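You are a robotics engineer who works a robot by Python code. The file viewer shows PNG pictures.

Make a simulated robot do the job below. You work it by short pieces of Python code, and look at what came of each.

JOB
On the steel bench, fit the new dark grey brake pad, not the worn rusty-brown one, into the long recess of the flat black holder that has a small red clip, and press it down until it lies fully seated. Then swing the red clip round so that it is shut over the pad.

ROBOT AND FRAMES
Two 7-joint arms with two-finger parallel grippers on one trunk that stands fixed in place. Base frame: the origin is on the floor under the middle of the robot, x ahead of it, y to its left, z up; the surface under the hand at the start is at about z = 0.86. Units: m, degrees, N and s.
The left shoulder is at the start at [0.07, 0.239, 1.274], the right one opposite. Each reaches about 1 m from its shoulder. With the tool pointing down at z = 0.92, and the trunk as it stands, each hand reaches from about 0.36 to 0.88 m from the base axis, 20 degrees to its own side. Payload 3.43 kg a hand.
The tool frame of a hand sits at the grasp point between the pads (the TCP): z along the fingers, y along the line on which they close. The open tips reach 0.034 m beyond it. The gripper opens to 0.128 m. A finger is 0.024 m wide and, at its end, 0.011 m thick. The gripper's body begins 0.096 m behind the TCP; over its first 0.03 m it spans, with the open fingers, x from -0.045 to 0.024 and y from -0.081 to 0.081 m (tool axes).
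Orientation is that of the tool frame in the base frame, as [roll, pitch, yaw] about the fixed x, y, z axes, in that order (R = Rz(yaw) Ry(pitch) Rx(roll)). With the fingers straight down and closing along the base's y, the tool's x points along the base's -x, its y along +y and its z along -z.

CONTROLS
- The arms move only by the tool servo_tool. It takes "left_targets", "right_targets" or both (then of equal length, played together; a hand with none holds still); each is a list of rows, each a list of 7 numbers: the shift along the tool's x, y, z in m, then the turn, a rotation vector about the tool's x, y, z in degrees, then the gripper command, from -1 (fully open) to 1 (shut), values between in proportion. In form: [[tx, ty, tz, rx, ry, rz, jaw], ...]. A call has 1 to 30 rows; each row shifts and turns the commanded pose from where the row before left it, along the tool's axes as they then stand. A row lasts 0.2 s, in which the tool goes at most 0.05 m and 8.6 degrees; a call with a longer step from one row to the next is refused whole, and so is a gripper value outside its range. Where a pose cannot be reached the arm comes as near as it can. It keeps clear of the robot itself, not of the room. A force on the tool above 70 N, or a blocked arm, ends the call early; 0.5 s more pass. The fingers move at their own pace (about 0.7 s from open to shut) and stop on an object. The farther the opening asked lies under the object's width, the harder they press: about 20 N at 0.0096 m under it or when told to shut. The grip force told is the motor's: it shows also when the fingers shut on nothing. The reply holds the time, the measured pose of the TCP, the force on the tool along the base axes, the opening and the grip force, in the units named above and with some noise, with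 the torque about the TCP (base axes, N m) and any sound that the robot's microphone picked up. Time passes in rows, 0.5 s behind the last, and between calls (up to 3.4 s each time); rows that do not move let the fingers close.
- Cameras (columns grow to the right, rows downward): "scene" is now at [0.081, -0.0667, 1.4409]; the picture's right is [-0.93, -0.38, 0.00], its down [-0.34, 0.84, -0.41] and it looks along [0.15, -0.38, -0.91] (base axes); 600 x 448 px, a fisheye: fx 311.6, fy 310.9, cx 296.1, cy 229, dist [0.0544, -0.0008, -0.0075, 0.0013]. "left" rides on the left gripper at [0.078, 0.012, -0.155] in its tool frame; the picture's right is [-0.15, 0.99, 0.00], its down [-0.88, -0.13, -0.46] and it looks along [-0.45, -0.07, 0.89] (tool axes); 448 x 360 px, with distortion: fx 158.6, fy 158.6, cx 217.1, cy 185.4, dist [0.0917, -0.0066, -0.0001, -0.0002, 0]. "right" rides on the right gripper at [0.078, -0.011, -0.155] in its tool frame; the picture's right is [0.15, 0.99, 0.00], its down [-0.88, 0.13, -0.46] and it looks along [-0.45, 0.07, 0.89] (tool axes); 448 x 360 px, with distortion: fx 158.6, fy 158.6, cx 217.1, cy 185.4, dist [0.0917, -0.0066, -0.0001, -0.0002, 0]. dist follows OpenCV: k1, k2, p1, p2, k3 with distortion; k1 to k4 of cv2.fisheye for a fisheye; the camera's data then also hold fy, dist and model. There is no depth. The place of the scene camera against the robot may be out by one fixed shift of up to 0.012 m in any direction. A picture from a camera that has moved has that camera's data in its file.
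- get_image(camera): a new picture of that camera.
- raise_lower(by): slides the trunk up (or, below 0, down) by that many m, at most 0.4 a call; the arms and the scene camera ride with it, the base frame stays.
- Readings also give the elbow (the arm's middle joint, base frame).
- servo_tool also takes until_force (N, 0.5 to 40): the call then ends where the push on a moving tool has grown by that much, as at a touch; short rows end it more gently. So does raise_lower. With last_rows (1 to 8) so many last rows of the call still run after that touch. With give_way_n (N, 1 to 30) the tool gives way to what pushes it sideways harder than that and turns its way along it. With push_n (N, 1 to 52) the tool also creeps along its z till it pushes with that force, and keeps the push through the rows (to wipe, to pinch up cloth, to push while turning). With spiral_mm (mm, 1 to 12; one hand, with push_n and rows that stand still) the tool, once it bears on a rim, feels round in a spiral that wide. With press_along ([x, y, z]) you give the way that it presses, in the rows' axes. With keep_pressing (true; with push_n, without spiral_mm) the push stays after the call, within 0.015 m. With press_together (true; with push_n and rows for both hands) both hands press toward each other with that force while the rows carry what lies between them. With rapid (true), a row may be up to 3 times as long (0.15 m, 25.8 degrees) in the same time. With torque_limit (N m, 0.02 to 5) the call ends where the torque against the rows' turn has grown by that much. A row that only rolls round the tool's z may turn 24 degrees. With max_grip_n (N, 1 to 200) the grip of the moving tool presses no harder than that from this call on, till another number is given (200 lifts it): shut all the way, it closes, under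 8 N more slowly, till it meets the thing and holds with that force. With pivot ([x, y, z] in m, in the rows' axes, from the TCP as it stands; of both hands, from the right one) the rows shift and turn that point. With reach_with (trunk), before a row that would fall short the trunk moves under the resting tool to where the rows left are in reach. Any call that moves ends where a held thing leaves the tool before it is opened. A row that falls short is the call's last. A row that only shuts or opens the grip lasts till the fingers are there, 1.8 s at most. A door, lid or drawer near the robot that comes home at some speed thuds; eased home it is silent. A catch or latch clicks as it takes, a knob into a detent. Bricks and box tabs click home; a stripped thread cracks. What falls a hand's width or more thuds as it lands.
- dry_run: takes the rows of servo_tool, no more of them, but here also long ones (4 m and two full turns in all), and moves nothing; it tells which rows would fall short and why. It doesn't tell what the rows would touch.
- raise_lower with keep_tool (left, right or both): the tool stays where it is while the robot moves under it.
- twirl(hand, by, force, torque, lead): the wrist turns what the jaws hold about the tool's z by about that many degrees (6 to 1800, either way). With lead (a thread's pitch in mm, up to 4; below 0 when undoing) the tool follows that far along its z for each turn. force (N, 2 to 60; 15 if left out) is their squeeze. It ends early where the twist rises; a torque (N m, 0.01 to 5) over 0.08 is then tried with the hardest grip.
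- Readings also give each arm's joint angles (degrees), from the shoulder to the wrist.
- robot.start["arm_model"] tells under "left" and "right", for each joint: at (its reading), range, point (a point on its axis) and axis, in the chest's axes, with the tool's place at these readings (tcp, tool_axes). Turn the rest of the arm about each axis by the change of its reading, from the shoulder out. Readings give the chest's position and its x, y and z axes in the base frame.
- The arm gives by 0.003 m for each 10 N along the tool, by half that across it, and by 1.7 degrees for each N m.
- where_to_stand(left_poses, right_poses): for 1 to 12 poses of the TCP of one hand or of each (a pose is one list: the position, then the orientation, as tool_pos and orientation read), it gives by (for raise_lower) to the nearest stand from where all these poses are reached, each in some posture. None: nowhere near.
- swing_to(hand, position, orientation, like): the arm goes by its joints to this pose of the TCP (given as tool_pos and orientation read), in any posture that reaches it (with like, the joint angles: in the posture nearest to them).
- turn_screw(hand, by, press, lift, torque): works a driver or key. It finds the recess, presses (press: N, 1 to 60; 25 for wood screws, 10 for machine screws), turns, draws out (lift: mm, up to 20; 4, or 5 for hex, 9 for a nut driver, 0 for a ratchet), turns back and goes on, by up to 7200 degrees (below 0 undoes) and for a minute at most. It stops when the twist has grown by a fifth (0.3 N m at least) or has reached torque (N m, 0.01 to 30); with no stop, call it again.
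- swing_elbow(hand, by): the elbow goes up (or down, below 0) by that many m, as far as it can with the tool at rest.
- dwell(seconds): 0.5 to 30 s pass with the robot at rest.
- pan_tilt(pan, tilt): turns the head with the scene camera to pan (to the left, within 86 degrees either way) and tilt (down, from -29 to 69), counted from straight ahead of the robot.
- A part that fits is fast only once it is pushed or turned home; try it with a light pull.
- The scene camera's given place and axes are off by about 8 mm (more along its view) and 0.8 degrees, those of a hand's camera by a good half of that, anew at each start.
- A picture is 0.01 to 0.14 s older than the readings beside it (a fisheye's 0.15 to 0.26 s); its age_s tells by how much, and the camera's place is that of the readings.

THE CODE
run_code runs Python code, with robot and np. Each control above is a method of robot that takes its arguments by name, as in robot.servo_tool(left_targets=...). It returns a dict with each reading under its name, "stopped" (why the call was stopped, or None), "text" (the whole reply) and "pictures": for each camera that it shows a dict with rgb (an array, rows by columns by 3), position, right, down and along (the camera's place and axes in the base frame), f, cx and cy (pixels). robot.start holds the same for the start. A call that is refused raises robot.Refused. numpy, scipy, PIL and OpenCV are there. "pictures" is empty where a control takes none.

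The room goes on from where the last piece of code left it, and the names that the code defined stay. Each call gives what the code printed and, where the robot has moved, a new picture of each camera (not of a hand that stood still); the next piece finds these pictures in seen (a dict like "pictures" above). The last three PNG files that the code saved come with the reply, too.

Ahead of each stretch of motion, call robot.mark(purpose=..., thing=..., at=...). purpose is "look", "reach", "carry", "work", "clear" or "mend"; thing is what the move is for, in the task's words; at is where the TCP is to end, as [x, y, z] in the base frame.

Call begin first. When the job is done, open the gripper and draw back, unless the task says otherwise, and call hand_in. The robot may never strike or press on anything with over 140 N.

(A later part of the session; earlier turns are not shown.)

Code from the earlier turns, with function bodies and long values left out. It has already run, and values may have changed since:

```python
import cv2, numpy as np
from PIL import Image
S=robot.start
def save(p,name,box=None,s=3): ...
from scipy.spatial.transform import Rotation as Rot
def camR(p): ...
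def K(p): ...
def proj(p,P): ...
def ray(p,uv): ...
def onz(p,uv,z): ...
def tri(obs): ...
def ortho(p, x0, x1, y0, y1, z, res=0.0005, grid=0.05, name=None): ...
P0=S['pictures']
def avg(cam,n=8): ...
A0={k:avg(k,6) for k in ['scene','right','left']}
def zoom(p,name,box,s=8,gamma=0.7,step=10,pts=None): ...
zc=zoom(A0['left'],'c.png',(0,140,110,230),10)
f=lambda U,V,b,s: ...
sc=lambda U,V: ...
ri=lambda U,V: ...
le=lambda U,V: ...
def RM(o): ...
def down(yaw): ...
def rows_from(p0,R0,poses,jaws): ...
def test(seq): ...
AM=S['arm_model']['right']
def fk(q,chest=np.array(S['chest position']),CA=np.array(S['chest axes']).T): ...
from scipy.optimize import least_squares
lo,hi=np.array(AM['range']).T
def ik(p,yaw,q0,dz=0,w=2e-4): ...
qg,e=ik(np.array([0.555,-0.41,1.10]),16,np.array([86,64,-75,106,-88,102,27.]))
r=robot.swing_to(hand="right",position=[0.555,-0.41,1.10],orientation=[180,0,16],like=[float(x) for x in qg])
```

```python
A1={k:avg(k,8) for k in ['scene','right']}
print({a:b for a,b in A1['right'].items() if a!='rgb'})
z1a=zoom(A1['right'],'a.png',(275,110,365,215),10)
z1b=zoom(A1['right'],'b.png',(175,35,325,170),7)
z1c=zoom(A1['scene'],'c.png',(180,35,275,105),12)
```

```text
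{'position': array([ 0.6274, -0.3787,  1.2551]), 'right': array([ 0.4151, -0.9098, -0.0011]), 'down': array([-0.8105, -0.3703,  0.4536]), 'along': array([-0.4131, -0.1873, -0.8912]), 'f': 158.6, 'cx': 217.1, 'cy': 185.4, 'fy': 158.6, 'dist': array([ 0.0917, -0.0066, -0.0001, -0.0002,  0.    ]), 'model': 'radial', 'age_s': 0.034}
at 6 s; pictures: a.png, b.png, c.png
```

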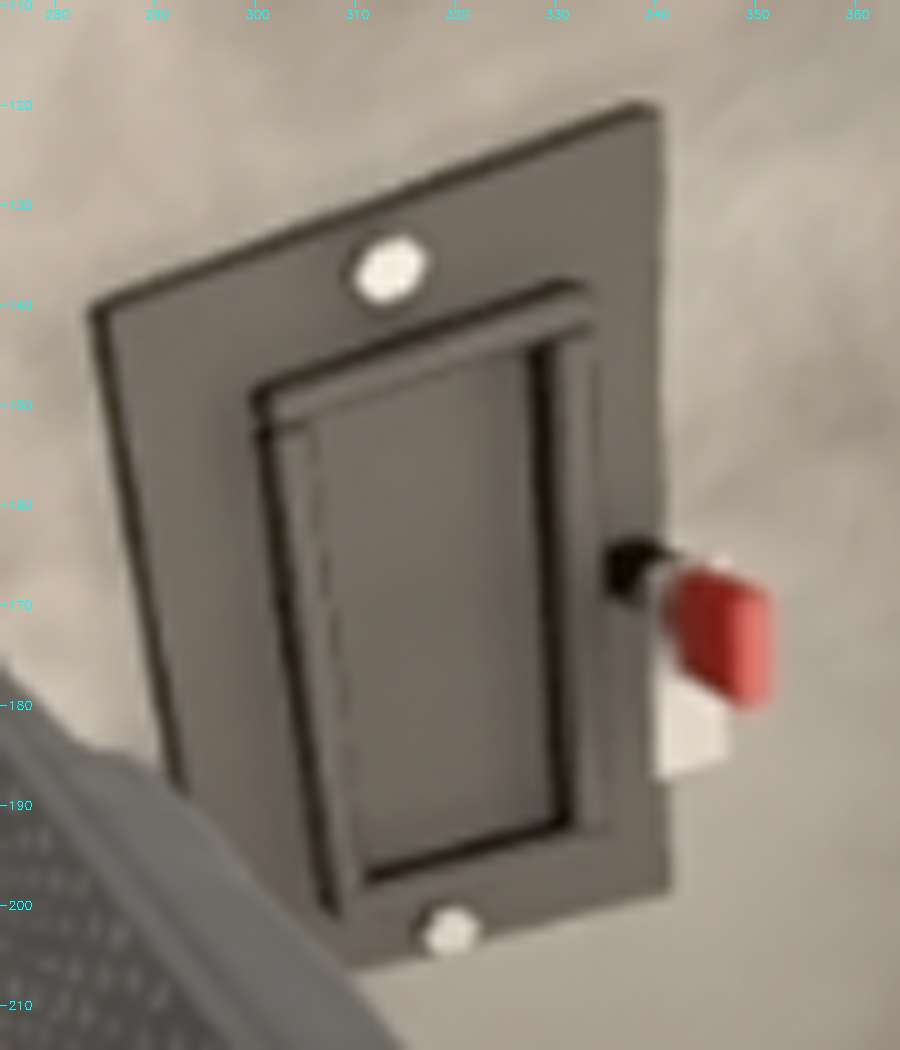

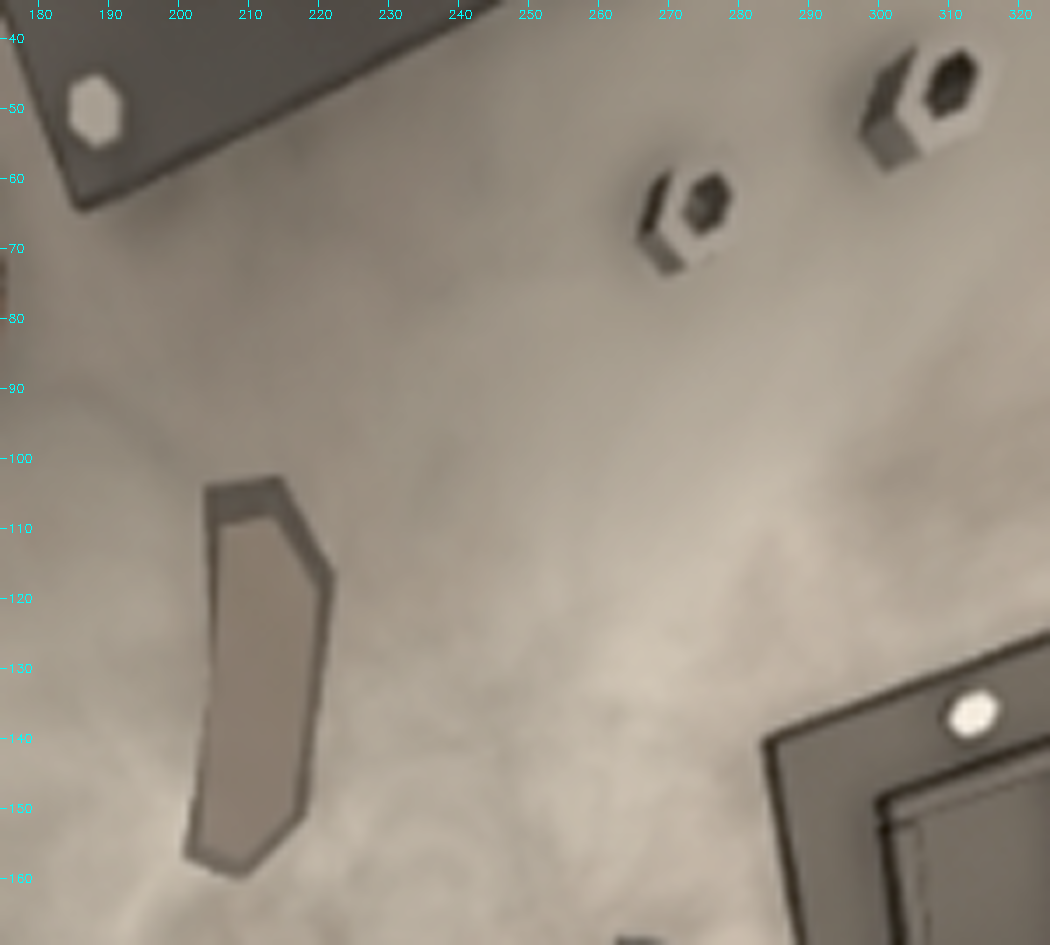

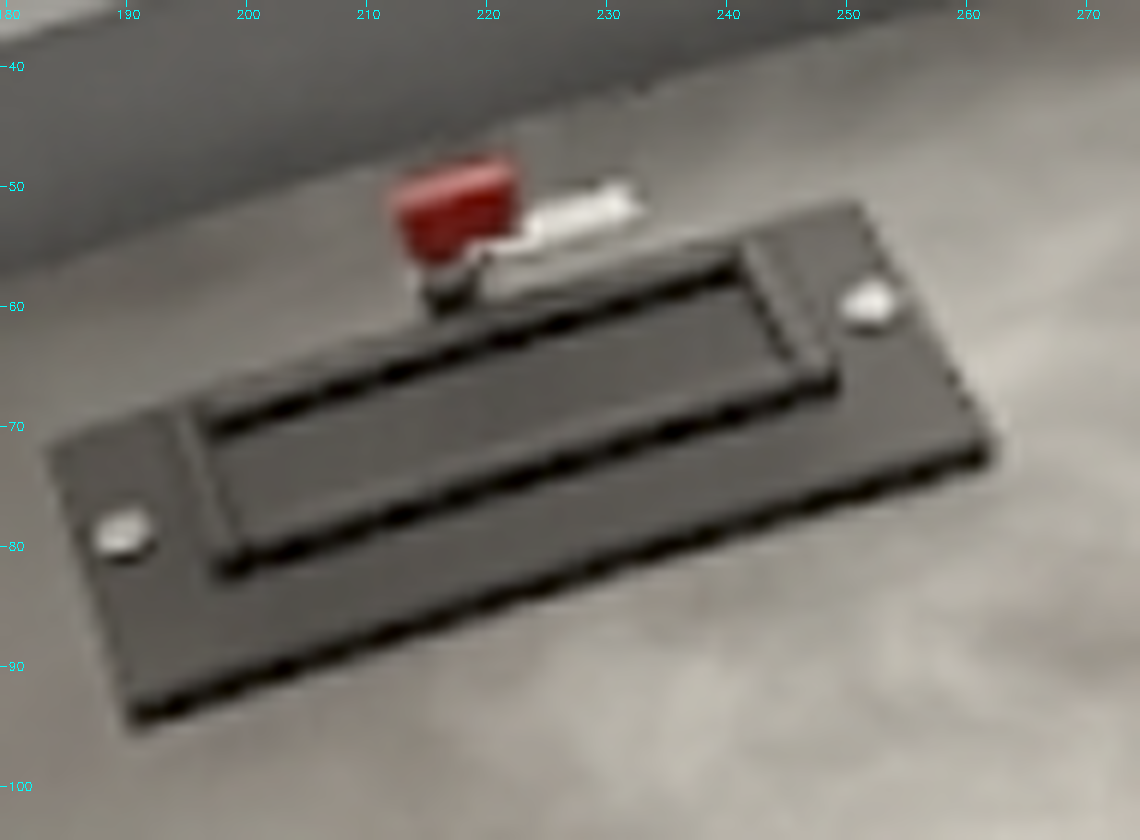

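```python
robot.mark(purpose="reach",thing="new dark grey brake pad",at=[0.555,-0.41,0.99])
r=robot.raise_lower(by=-0.11)
print(r['text'])
A2={k:avg(k,8) for k in ['scene','right']}
print({a:b for a,b in A2['right'].items() if a!='rgb'})
z2a=zoom(A2['right'],'a.png',(295,110,405,235),9)
z2b=zoom(A2['right'],'b.png',(175,95,255,195),10)
z2c=zoom(A2['right'],'c.png',(90,0,390,110),4)
```

```text
time_s: 7.8
left_tool_pos: [0.5222, -0.003, 1.0341]
left_orientation: [179.9, -0.1, 180.0]
left_contact_force: [0.4, -0.3, 0.3]
left_wrist_torque: [-0.01, -0.02, 0.03]
left_width: 0.128
left_grasp_force: 0.1
left_joint angles: [95.9, 16.3, -80.1, 105.5, -81.5, 99.6, -89.5]
left_elbow: [0.4864, 0.3312, 1.2097]
right_tool_pos: [0.5541, -0.41, 0.9913]
right_orientation: [-179.9, -0.2, 16.3]
right_contact_force: [-0.5, -0.3, 0.1]
right_wrist_torque: [0.04, 0.0, 0.01]
right_width: 0.1282
right_grasp_force: 0.1
right_joint angles: [86.8, 63.9, -75.0, 107.1, -88.0, 101.7, 27.0]
right_elbow: [0.287, -0.6132, 1.1617]
trunk travel left (down, up): [-0.644, 0.296]
chest position: [0.0036, -0.0004, 1.1619]
chest axes: [[1.0, 0.0, -0.0039], [0.0, 1.0, 0.0015], [0.0039, -0.0015, 1.0]]
head pan, tilt: [-67.9, 65.5]
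{'position': array([ 0.6263, -0.378 ,  1.1468]), 'right': array([ 0.4167, -0.9091, -0.0019]), 'down': array([-0.8107, -0.3726,  0.4517]), 'along': array([-0.4113, -0.1868, -0.8922]), 'f': 158.6, 'cx': 217.1, 'cy': 185.4, 'fy': 158.6, 'dist': array([ 0.0917, -0.0066, -0.0001, -0.0002,  0.    ]), 'model': 'radial', 'age_s': 0.03}
at 8 s; pictures: scene, right, left, a.png, b.png, c.png
```

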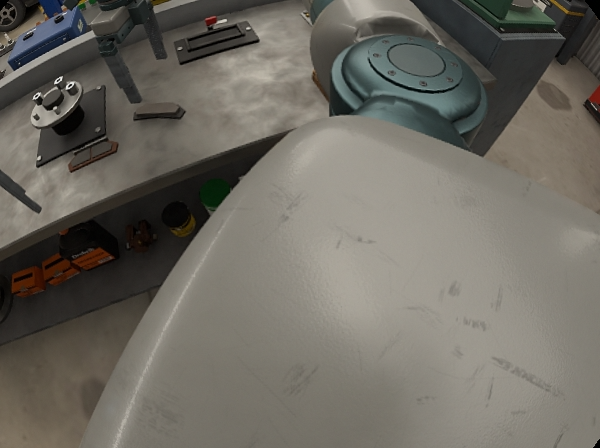

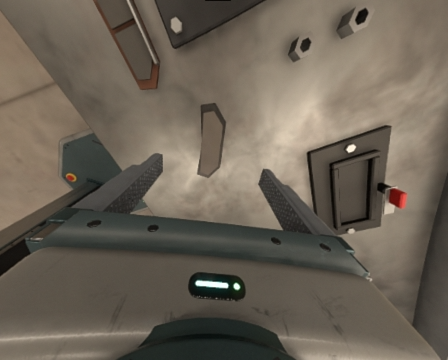

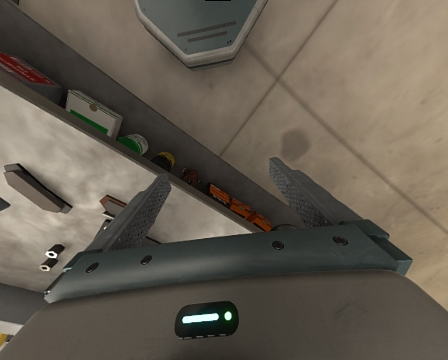

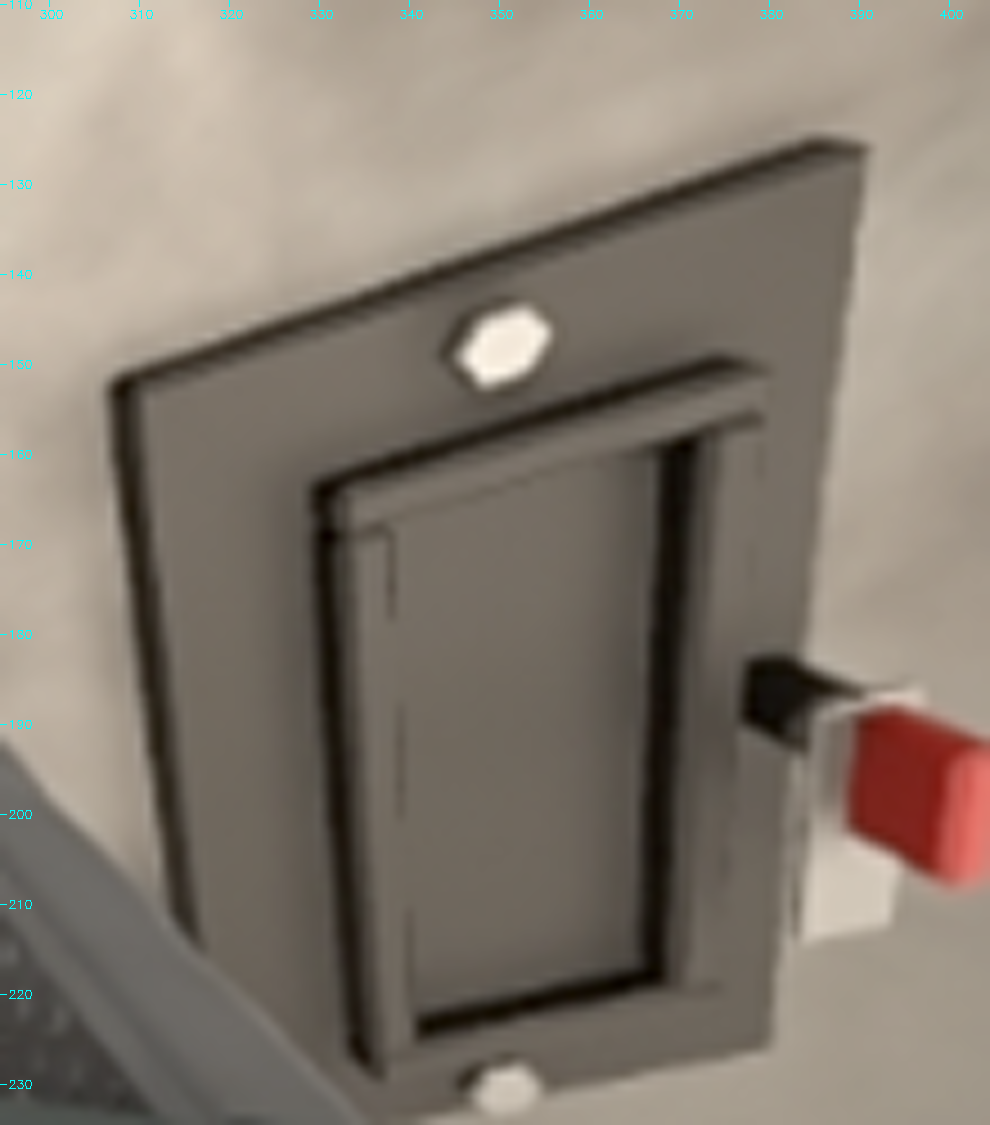

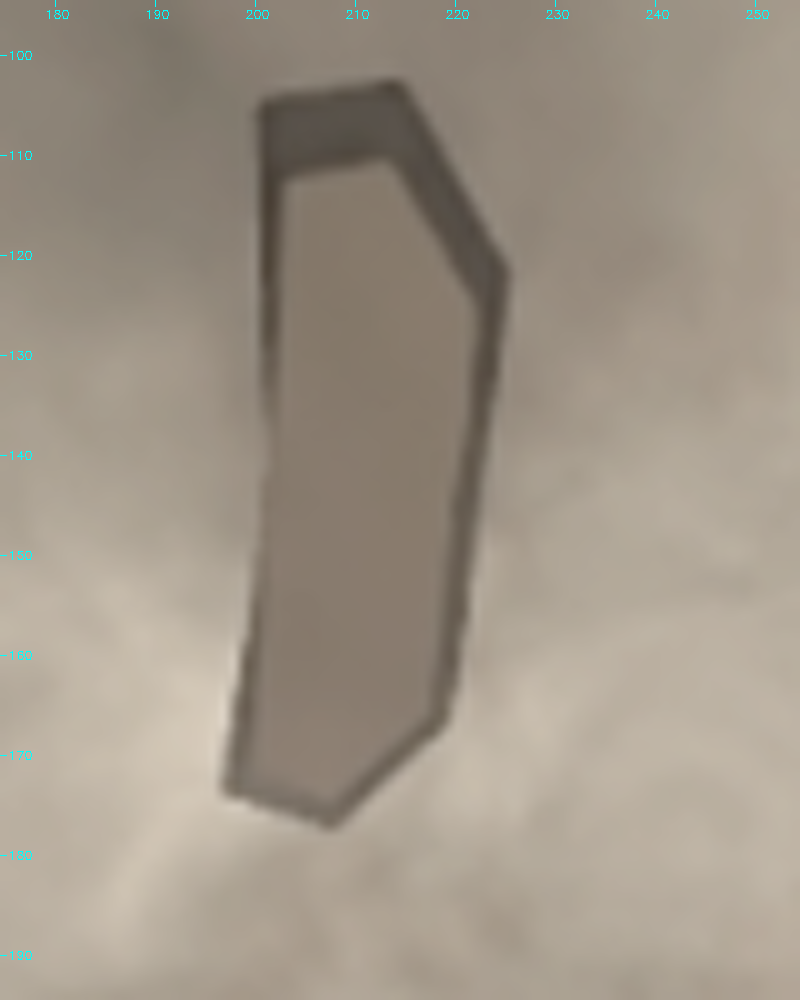

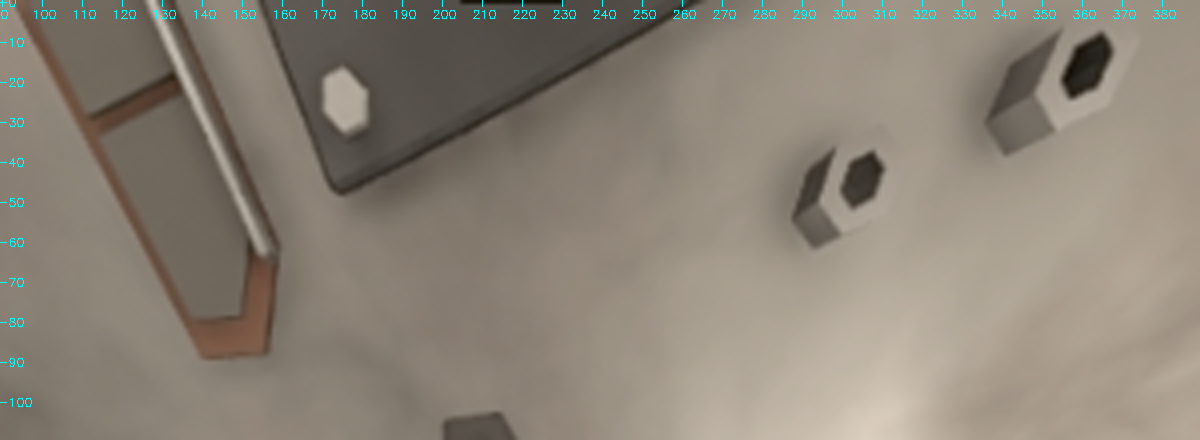

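```python
A2['left']=avg('left',6)
zf=zoom(A2['right'],'a.png',(120,140,310,225),6)
z0a=zoom(A0['right'],'b.png',(70,135,180,220),10)
z0b=zoom(A0['right'],'c.png',(200,160,290,235),11)
for y in (-0.064,0.064):
    for x in (-0.012,0.012):
        Pt=np.array(r['right_tool_pos'])+RM(r['right_orientation']).apply([x,y,0.034]);uv=proj(A2['right'],Pt)[0];print(x,y,uv,(uv-[120,140]+.5)*6)
```

```text
-0.012 -0.064 [165.9631 175.3219] [278.7783 214.9316]
0.012 -0.064 [165.8601 157.3378] [278.1605 107.027 ]
-0.012 0.064 [262.5127 188.0784] [858.0761 291.4705]
0.012 0.064 [267.7731 171.5843] [889.6385 192.5057]
at 8 s; pictures: a.png, b.png, c.png
```

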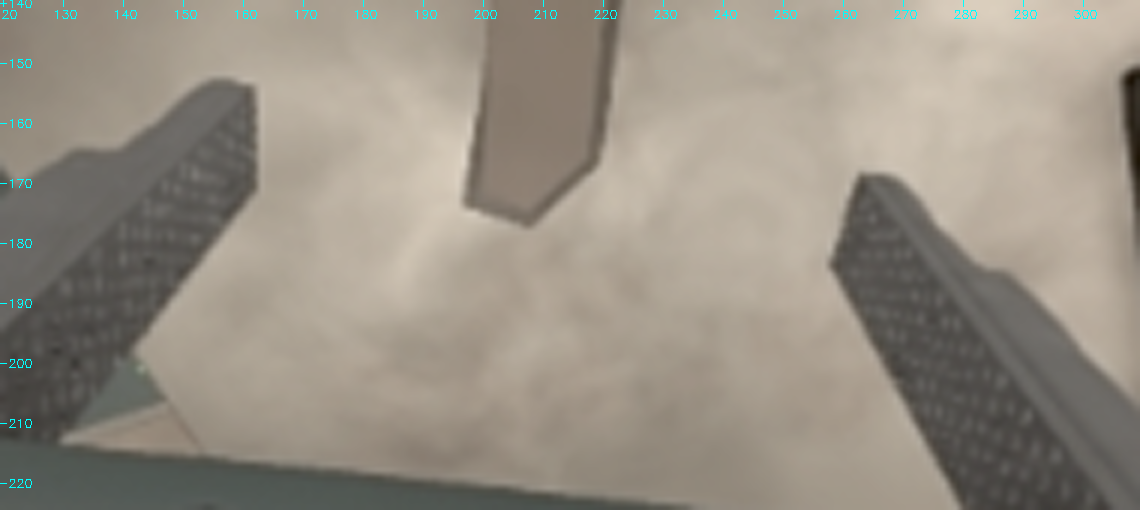

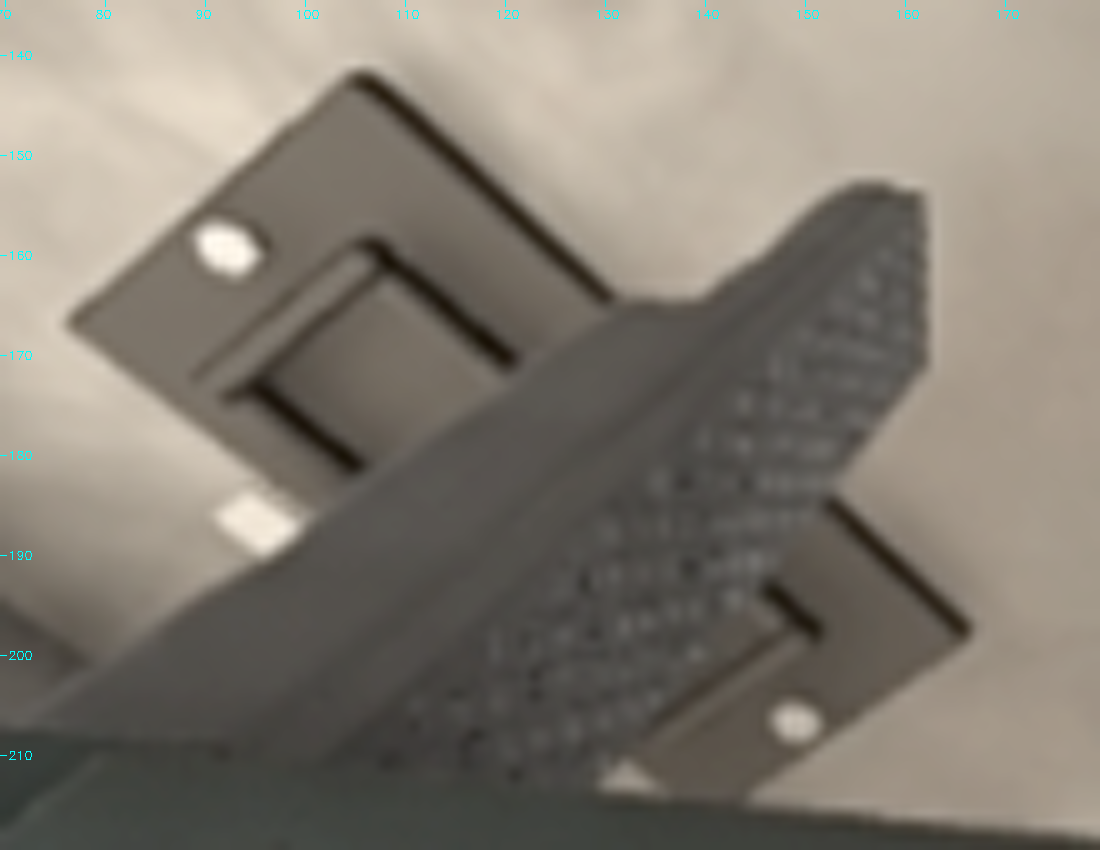

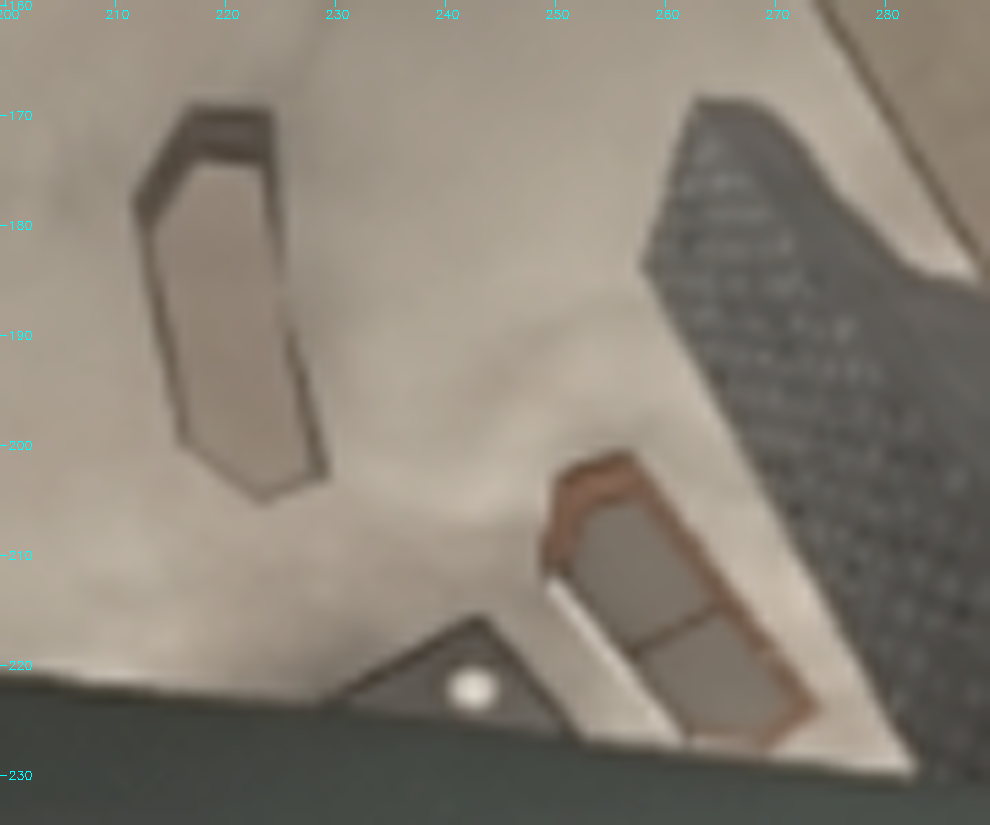

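```python
z2l=zoom(A2['left'],'a.png',(0,150,90,280),8)
z2s=zoom(A2['scene'],'b.png',(85,85,200,145),10)
z2t=zoom(A2['scene'],'c.png',(165,5,270,75),11)
```

```text
at 8 s; pictures: a.png, b.png, c.png
```

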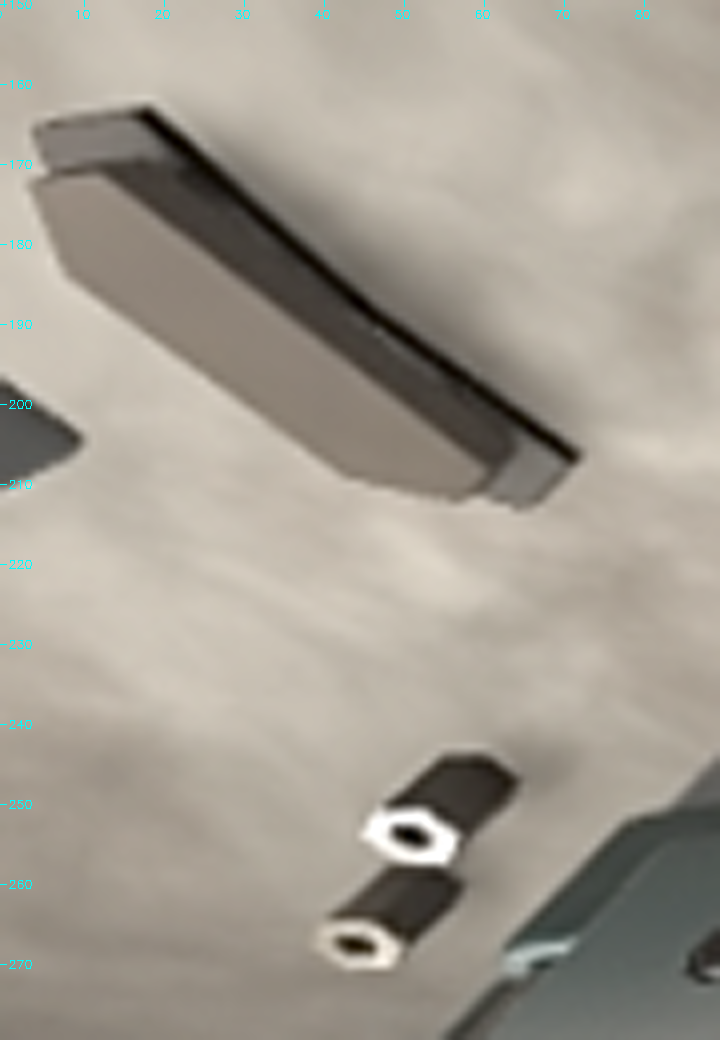

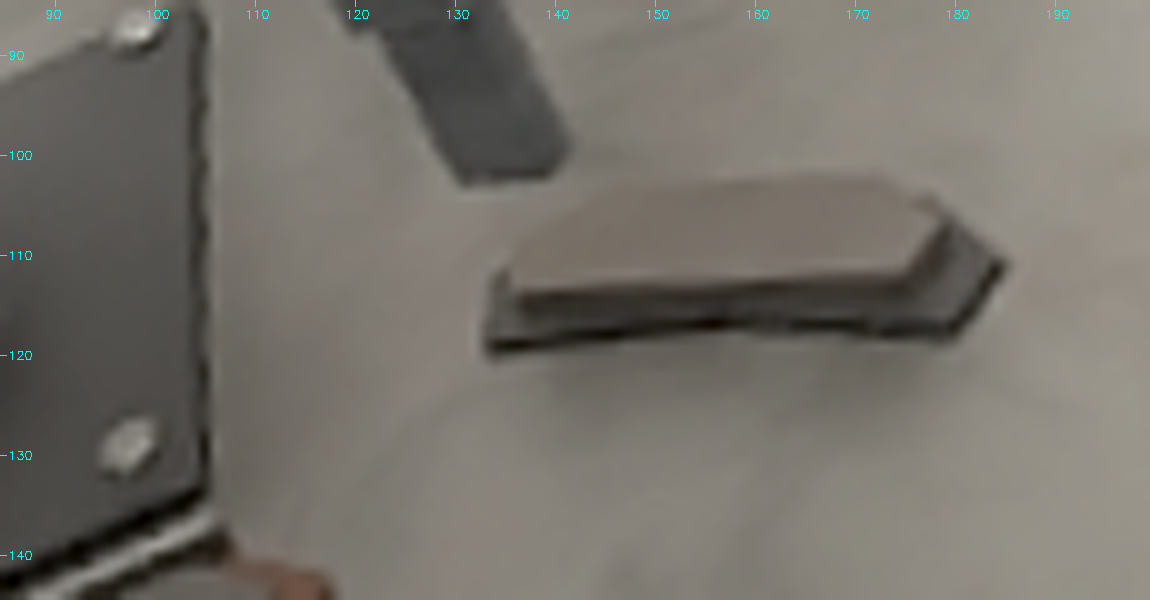

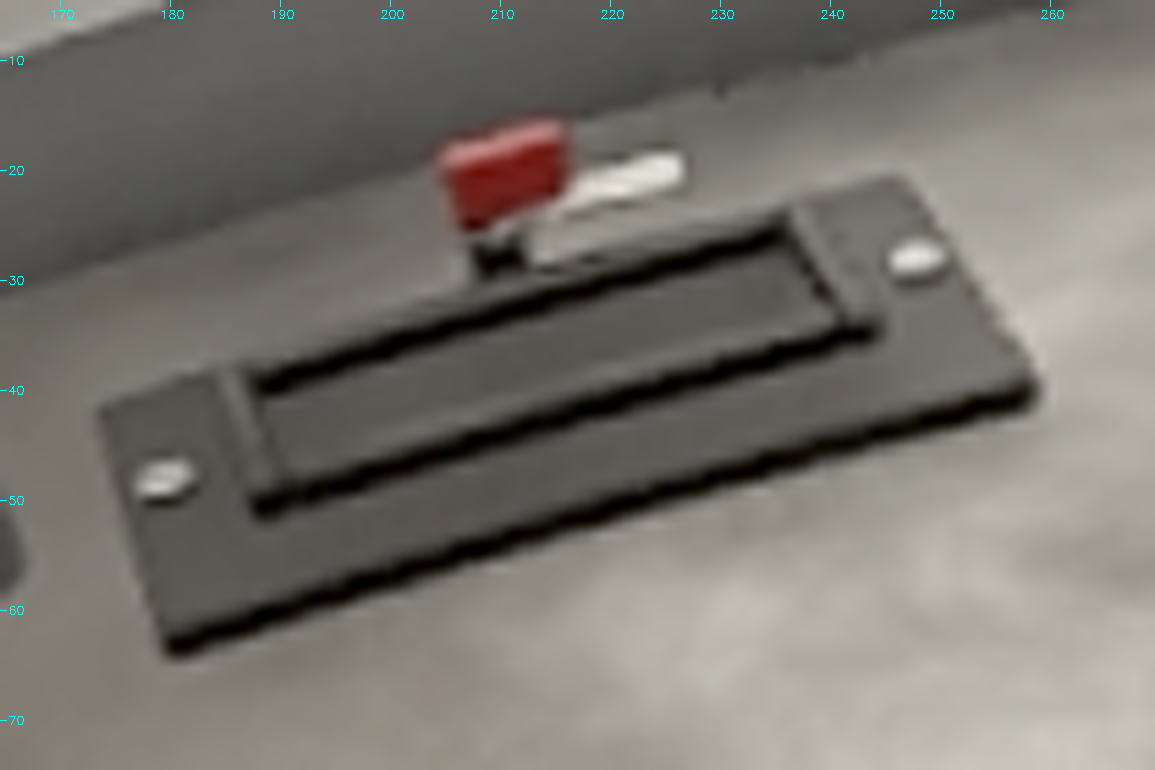

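```python
V={'R0':(A0['right'],'right'),'R1':(A1['right'],'right'),'R2':(A2['right'],'right'),'L0':(A0['left'],'left'),'L2':(A2['left'],'left'),'S1':(A1['scene'],'scene'),'S2':(A2['scene'],'scene')}
OBS=[]
def add(v,z,sig=0.4,**k):
    for n,uv in k.items(): OBS.append((v,n,z(*uv),sig))
add('R0',z0a,.25,sm=(226,248),sp=(795,722));add('R0',z0b,.25,hs=(472,690));add('R0',z0b,.5,pA=(273,108),pB=(188,104),pC=(132,203),fA=(263,163),fB=(197,160),fC=(152,228),pF=(329,476))
add('R1',z1a,.25,sp=(391,269),sm=(451,932));add('R1',z1b,.25,hs=(95,110),n1=(707,203),n2=(951,84));add('R1',z1b,.5,pF=(204,486),pE=(281,476),pD=(335,574),pC=(307,815),pB=(241,880),pA=(183,855),fF=(219,526),fE=(273,516),fD=(317,595))
add('R2',z2a,.25,sp=(503,346),sm=(506,1089));add('R2',z2b,.5,pF=(257,101),pE=(403,79),pD=(511,268),pC=(447,722),pB=(334,830),pA=(221,792),fF=(283,179),fE=(388,158),fD=(477,310));add('R2',z2c,.35,hs=(345,100),n1=(863,179),n2=(1087,66))
add('L0',zc,.3,sp=(178,722),n1=(858,842));add('L0',zc,.7,pA=(657,95),pB=(570,110),fA=(640,152),fB=(580,155),fC=(592,248),fD=(820,455),fF=(965,455),pF=(1030,458),pE=(990,500))
add('L2',z2l,.7,pA=(135,110),pB=(32,128),fA=(103,172),fB=(30,183),fC=(68,275),fD=(345,475),fE=(455,502),fF=(490,470),pF=(570,462),pE=(525,510));add('L2',z2l,.3,n1=(410,834),n2=(356,944))
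add('S1',z1c,.3,sp=(120,533),sm=(868,303));add('S2',z2t,.3,sp=(164,478),sm=(915,257));add('S2',z2s,.4,hs=(128,441));add('S2',z2s,.8,fA=(905,270),fB=(945,220),fF=(510,292),pA=(955,325),pB=(1008,258),pF=(484,343))
# nominal right camera in tool frame
def tool_of(rd): return np.array(rd['right_tool_pos']),RM(rd['right_orientation'])
gs=[robot.get_image(camera='right') for i in range(4)]
print(gs[0].keys()); print([g['pictures']['right']['position'] for g in gs])
tp,tR=tool_of(S);c=P0['right']
print(tR.inv().apply(c['position']-tp),tR.inv().as_matrix()@camR(c))
tp,tR=tool_of(r);c=A2['right']
print(tR.inv().apply(c['position']-tp),tR.inv().as_matrix()@camR(c))
```

```text
dict_keys(['stopped', 'text', 'taken', 'pictures'])
[array([ 0.6263, -0.378 ,  1.1468]), array([ 0.6263, -0.378 ,  1.1468]), array([ 0.6263, -0.378 ,  1.1468]), array([ 0.6263, -0.378 ,  1.1468])]
[ 0.0776 -0.0107 -0.1534] [[ 0.1465 -0.8801 -0.4518]
 [ 0.9892  0.1305  0.0665]
 [ 0.0004 -0.4566  0.8897]]
[ 0.0788 -0.0107 -0.1552] [[ 0.1448 -0.8811 -0.4503]
 [ 0.9895  0.1293  0.0654]
 [ 0.0007 -0.455   0.8905]]
at 8 s; pictures: none, as the robot has not moved
```

```python
CT=np.array([0.078,-0.0108,-0.1547]);CR=Rot.from_matrix(np.array([[0.1456,-0.8806,-0.451],[0.9893,0.1299,0.066],[0.0005,-0.4558,0.8901]])).as_matrix()
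def corr(p,e,pe=None):
    q=dict(p);R=Rot.from_matrix(camR(p)).as_matrix();pos=p['position']+R@e[:3];R=R@Rot.from_rotvec(e[3:6]).as_matrix()
    if pe is not None: pos=pos+pe[:3];R=Rot.from_rotvec(pe[3:]).as_matrix()@R
    q['position']=pos;q['right'],q['down'],q['along']=R.T;return q
TC=dict(A2['right']);TC['position']=CT;TC['right'],TC['down'],TC['along']=CR.T
FING=[((-1,-1),0.1282,zf(257,189)),((1,-1),0.1282,zf(254,86)),((-1,1),0.1282,zf(830,266)),((1,1),0.1282,zf(860,174))]
def BA(verbose=True,usef=True):
    names=sorted({o[1] for o in OBS});vs=list(V);cams=['right','left','scene']
    X0=[tri([(V[o[0]][0],o[2]) for o in OBS if o[1]==n])[0] for n in names]
    x0=np.r_[np.zeros(18),np.zeros(6*len(vs)),0.0115,0.034,np.ravel(X0)]
    def un(x):
        E={c:x[6*i:6*i+6] for i,c in enumerate(cams)};PE={v:x[18+6*i:24+6*i] for i,v in enumerate(vs)};k=18+6*len(vs)
        return E,PE,x[k:k+2],dict(zip(names,x[k+2:].reshape(-1,3)))
    def res(x):
        E,PE,fg,X=un(x);C={v:corr(V[v][0],E[V[v][1]],PE[v]) for v in vs};out=[]
        for v,n,uv,s in OBS: out.append((proj(C[v],X[n])[0]-uv)/s)
        tc=corr(TC,E['right'])
        for (sx,sy),w,uv in FING: out.append((proj(tc,[sx*fg[0],sy*w/2,fg[1]])[0]-uv)/(0.5 if usef else 500))
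        out.append((fg-[0.0115,0.034])/0.0007)
        for c in cams: out.append(E[c]/(np.r_[[.008]*3,[.012]*3] if c=='scene' else np.r_[[.004]*3,[.008]*3]))
        for v in vs: out.append(PE[v]/np.r_[[.0005]*3,[.0012]*3])
        return np.concatenate(out)
    s=least_squares(res,x0,x_scale=1e-3,loss='soft_l1',f_scale=1.5)
    E,PE,fg,X=un(s.x);sd=np.sqrt(np.diag(np.linalg.inv(s.jac.T@s.jac)));SE,_,_,SX=un(sd)
    if verbose:
        print('cost',s.cost,len(s.fun)-len(s.x),'fg',fg)
        for c in cams: print(c,E[c][:3]*1e3,np.degrees(E[c][3:]),'+-',SE[c][:3]*1e3,np.degrees(SE[c][3:]))
        for n in names: print(n,X[n],(SX[n]*1e3).round(1))
        for i,o in enumerate(OBS):
            if np.abs(s.fun[2*i:2*i+2]).max()>2: print('out',o[:2],s.fun[2*i:2*i+2]*o[3])
        print('fing',s.fun[2*len(OBS):2*len(OBS)+2*len(FING)]*(0.5 if usef else 500))
    return E,{v:corr(V[v][0],E[V[v][1]],PE[v]) for v in vs},X
E,C,X=BA(usef=False)
E,C,X=BA()
```

```text
cost 11.238378268462935 101 fg [0.0115 0.034 ]
right [ 3.1033  1.9807 -0.9961] [-0.3251  0.7695 -0.0144] +- [1.4669 2.1193 2.851 ] [0.1808 0.1925 0.2661]
left [-0.4958 -1.9307 -0.0432] [-0.0802 -0.1865  0.1947] +- [2.7849 2.86   3.0152] [0.2848 0.2637 0.3019]
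scene [-5.7639  7.9039  1.0611] [-0.0434 -0.6602 -0.1229] +- [5.0915 4.4595 4.4519] [0.2788 0.3388 0.3209]
fA [ 0.5111 -0.4011  0.872 ] [1.1 1.4 3.8]
fB [ 0.5118 -0.4181  0.8715] [1.1 1.4 3.8]
fC [ 0.5347 -0.4275  0.8715] [1.2 1.5 3.9]
fD [ 0.6011 -0.4056  0.8713] [1.  1.1 3.8]
fE [ 0.6149 -0.3837  0.8721] [1.1 1.1 3.9]
fF [ 0.6055 -0.3698  0.8713] [1.1 1.1 3.8]
hs [ 0.6781 -0.3049  0.8717] [1.5 1.3 3.9]
n1 [ 0.7283 -0.4598  0.8764] [1.5 1.5 3.8]
n2 [ 0.7708 -0.5022  0.8761] [1.7 1.8 4. ]
pA [ 0.5    -0.3994  0.8598] [0.9 0.9 3.8]
pB [ 0.5013 -0.4225  0.8603] [0.8 0.9 3.8]
pC [ 0.5324 -0.4335  0.8607] [1.  1.  4.5]
pD [ 0.6079 -0.4095  0.8528] [ 2.9  4.1 46.1]
pE [ 0.6255 -0.3814  0.86  ] [1.1 1.2 3.9]
pF [ 0.6129 -0.3615  0.8606] [1.1 1.1 3.8]
sm [ 0.5199 -0.7535  0.8726] [1.8 2.  3.9]
sp [ 0.6559 -0.6167  0.8728] [1.4 1.6 3.9]
fing [-1.3845  0.7703 -1.1655  0.4473  0.1156  0.9968  0.0401  0.5183]
cost 12.100660172720415 101 fg [0.0114 0.0341]
right [ 2.1977  2.9947 -3.2833] [-0.3371  0.8547 -0.0403] +- [0.6502 0.7284 1.1315] [0.147  0.1257 0.1878]
left [-0.2668 -1.6078 -1.5104] [-0.1037 -0.2364  0.1092] +- [2.5151 2.6378 2.6304] [0.2785 0.245  0.2552]
scene [-5.636   7.4317 -0.6445] [ 0.011  -0.6816 -0.1504] +- [4.9822 4.1282 3.8747] [0.2711 0.334  0.2734]
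fA [ 0.5112 -0.401   0.8744] [1.  1.3 2.2]
fB [ 0.5119 -0.418   0.8739] [1.  1.4 2.1]
fC [ 0.5348 -0.4274  0.8739] [1.1 1.5 2.2]
fD [ 0.601  -0.4052  0.8739] [0.8 0.9 2.2]
fE [ 0.6148 -0.3833  0.8746] [0.8 0.9 2.3]
fF [ 0.6053 -0.3694  0.8739] [0.8 0.8 2.1]
hs [ 0.6778 -0.3045  0.8745] [0.9 1.  2.2]
n1 [ 0.7282 -0.4593  0.8791] [1.  1.  2.1]
n2 [ 0.7707 -0.5016  0.8788] [1.3 1.3 2.3]
pA [ 0.5    -0.3991  0.8624] [0.8 0.8 2. ]
pB [ 0.5013 -0.4222  0.8628] [0.8 0.8 2. ]
pC [ 0.5323 -0.4332  0.8633] [1.  0.9 2.9]
pD [ 0.6078 -0.4092  0.8547] [ 2.7  4.1 46. ]
pE [ 0.6254 -0.381   0.8626] [0.8 0.9 2.3]
pF [ 0.6128 -0.3611  0.8632] [0.8 0.8 2.1]
sm [ 0.5202 -0.7531  0.8755] [1.3 1.5 2. ]
sp [ 0.6559 -0.6164  0.8755] [1.  1.2 1.9]
fing [-0.3016 -0.0552 -0.0003 -0.0306  0.0758  0.118  -0.0898 -0.0504]
at 8 s; pictures: none, as the robot has not moved
```

```python
Hc=(X['sm']+X['sp'])/2;d=X['sp']-X['sm'];hy=np.degrees(np.arctan2(d[1],d[0]));print(Hc,hy)
def hframe():
    a=np.array([np.cos(np.radians(hy)),np.sin(np.radians(hy)),0]);b=np.array([a[1],-a[0],0]);return a,b
def H(a_,b_,z):
    a,b=hframe();a_,b_,z=np.broadcast_arrays(a_,b_,z)
    return np.array([Hc[0],Hc[1],0])+a_[...,None]*a+b_[...,None]*b+z[...,None]*np.array([0,0,1.])
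def toH(P):
    a,b=hframe();P=np.array(P)-[Hc[0],Hc[1],0];return np.stack([P@a,P@b,P[...,2]],-1)
def hortho(p,z,ar=(-.12,.12),br=(-.07,.09),res=0.00025):
    A,B=np.meshgrid(np.arange(*ar,res),np.arange(*br,res));uv=proj(p,H(A,B,z).reshape(-1,3)).astype(np.float32)
    return cv2.remap(p['rgb'],uv[:,0].reshape(A.shape),uv[:,1].reshape(A.shape),cv2.INTER_CUBIC)
def plot(curves,name,xr,W=1300,Hh=220,step=5):
    ims=[]
    for lab,x,y in curves:
        im=np.full((Hh,W,3),255,np.uint8)
        for g in np.arange(np.ceil(xr[0]/step)*step,xr[1],step):
            c=int((g-xr[0])/(xr[1]-xr[0])*W);cv2.line(im,(c,0),(c,Hh),(210,210,210));cv2.putText(im,'%d'%g,(c-8,Hh-4),0,.35,(0,0,0))
        top=min(y.max(),np.median(y)*1.8)
        pts=np.c_[(x-xr[0])/(xr[1]-xr[0])*W,Hh-15-np.clip(y/top,0,1)*(Hh-35)].astype(np.int32)
        cv2.polylines(im,[pts],False,(200,0,0),1,cv2.LINE_AA);cv2.putText(im,lab,(5,14),0,.5,(0,0,200));ims.append(im)
    Image.fromarray(np.vstack(ims)).save(name)
def prof_b(vs,z,ar,name,br=(-.07,.07)):
    cs=[]
    for v in vs:
        im=hortho(C[v],z,ar,br).astype(float).mean(2).mean(1);ch=toH(C[v]['position'])
        cs.append(('%s cam b %.0f h %.0f'%(v,ch[1]*1e3,(ch[2]-z)*1e3),np.arange(*br,.00025)*1e3,im))
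    plot(cs,name,np.array(br)*1e3)
def prof_a(vs,z,br,name,ar=(-.115,.115)):
    cs=[]
    for v in vs:
        im=hortho(C[v],z,ar,br).astype(float).mean(2).mean(0);ch=toH(C[v]['position'])
        cs.append(('%s cam a %.0f h %.0f'%(v,ch[0]*1e3,(ch[2]-z)*1e3),np.arange(*ar,.00025)*1e3,im))
    plot(cs,name,np.array(ar)*1e3,W=1500)
prof_b(['R1','R2','S1','S2'],0.870,(0.015,0.05),'a.png')
prof_a(['R0','R1','R2','S2'],0.870,(-0.012,0.015),'b.png')
Image.fromarray((255*(np.vstack([hortho(C['R2'],0.87),hortho(C['S2'],0.87)])/255.)**.6).astype(np.uint8)).save('c.png')
```

```text
[ 0.5881 -0.6847  0.8755] 45.204107873366276
at 8 s; pictures: a.png, b.png, c.png
```

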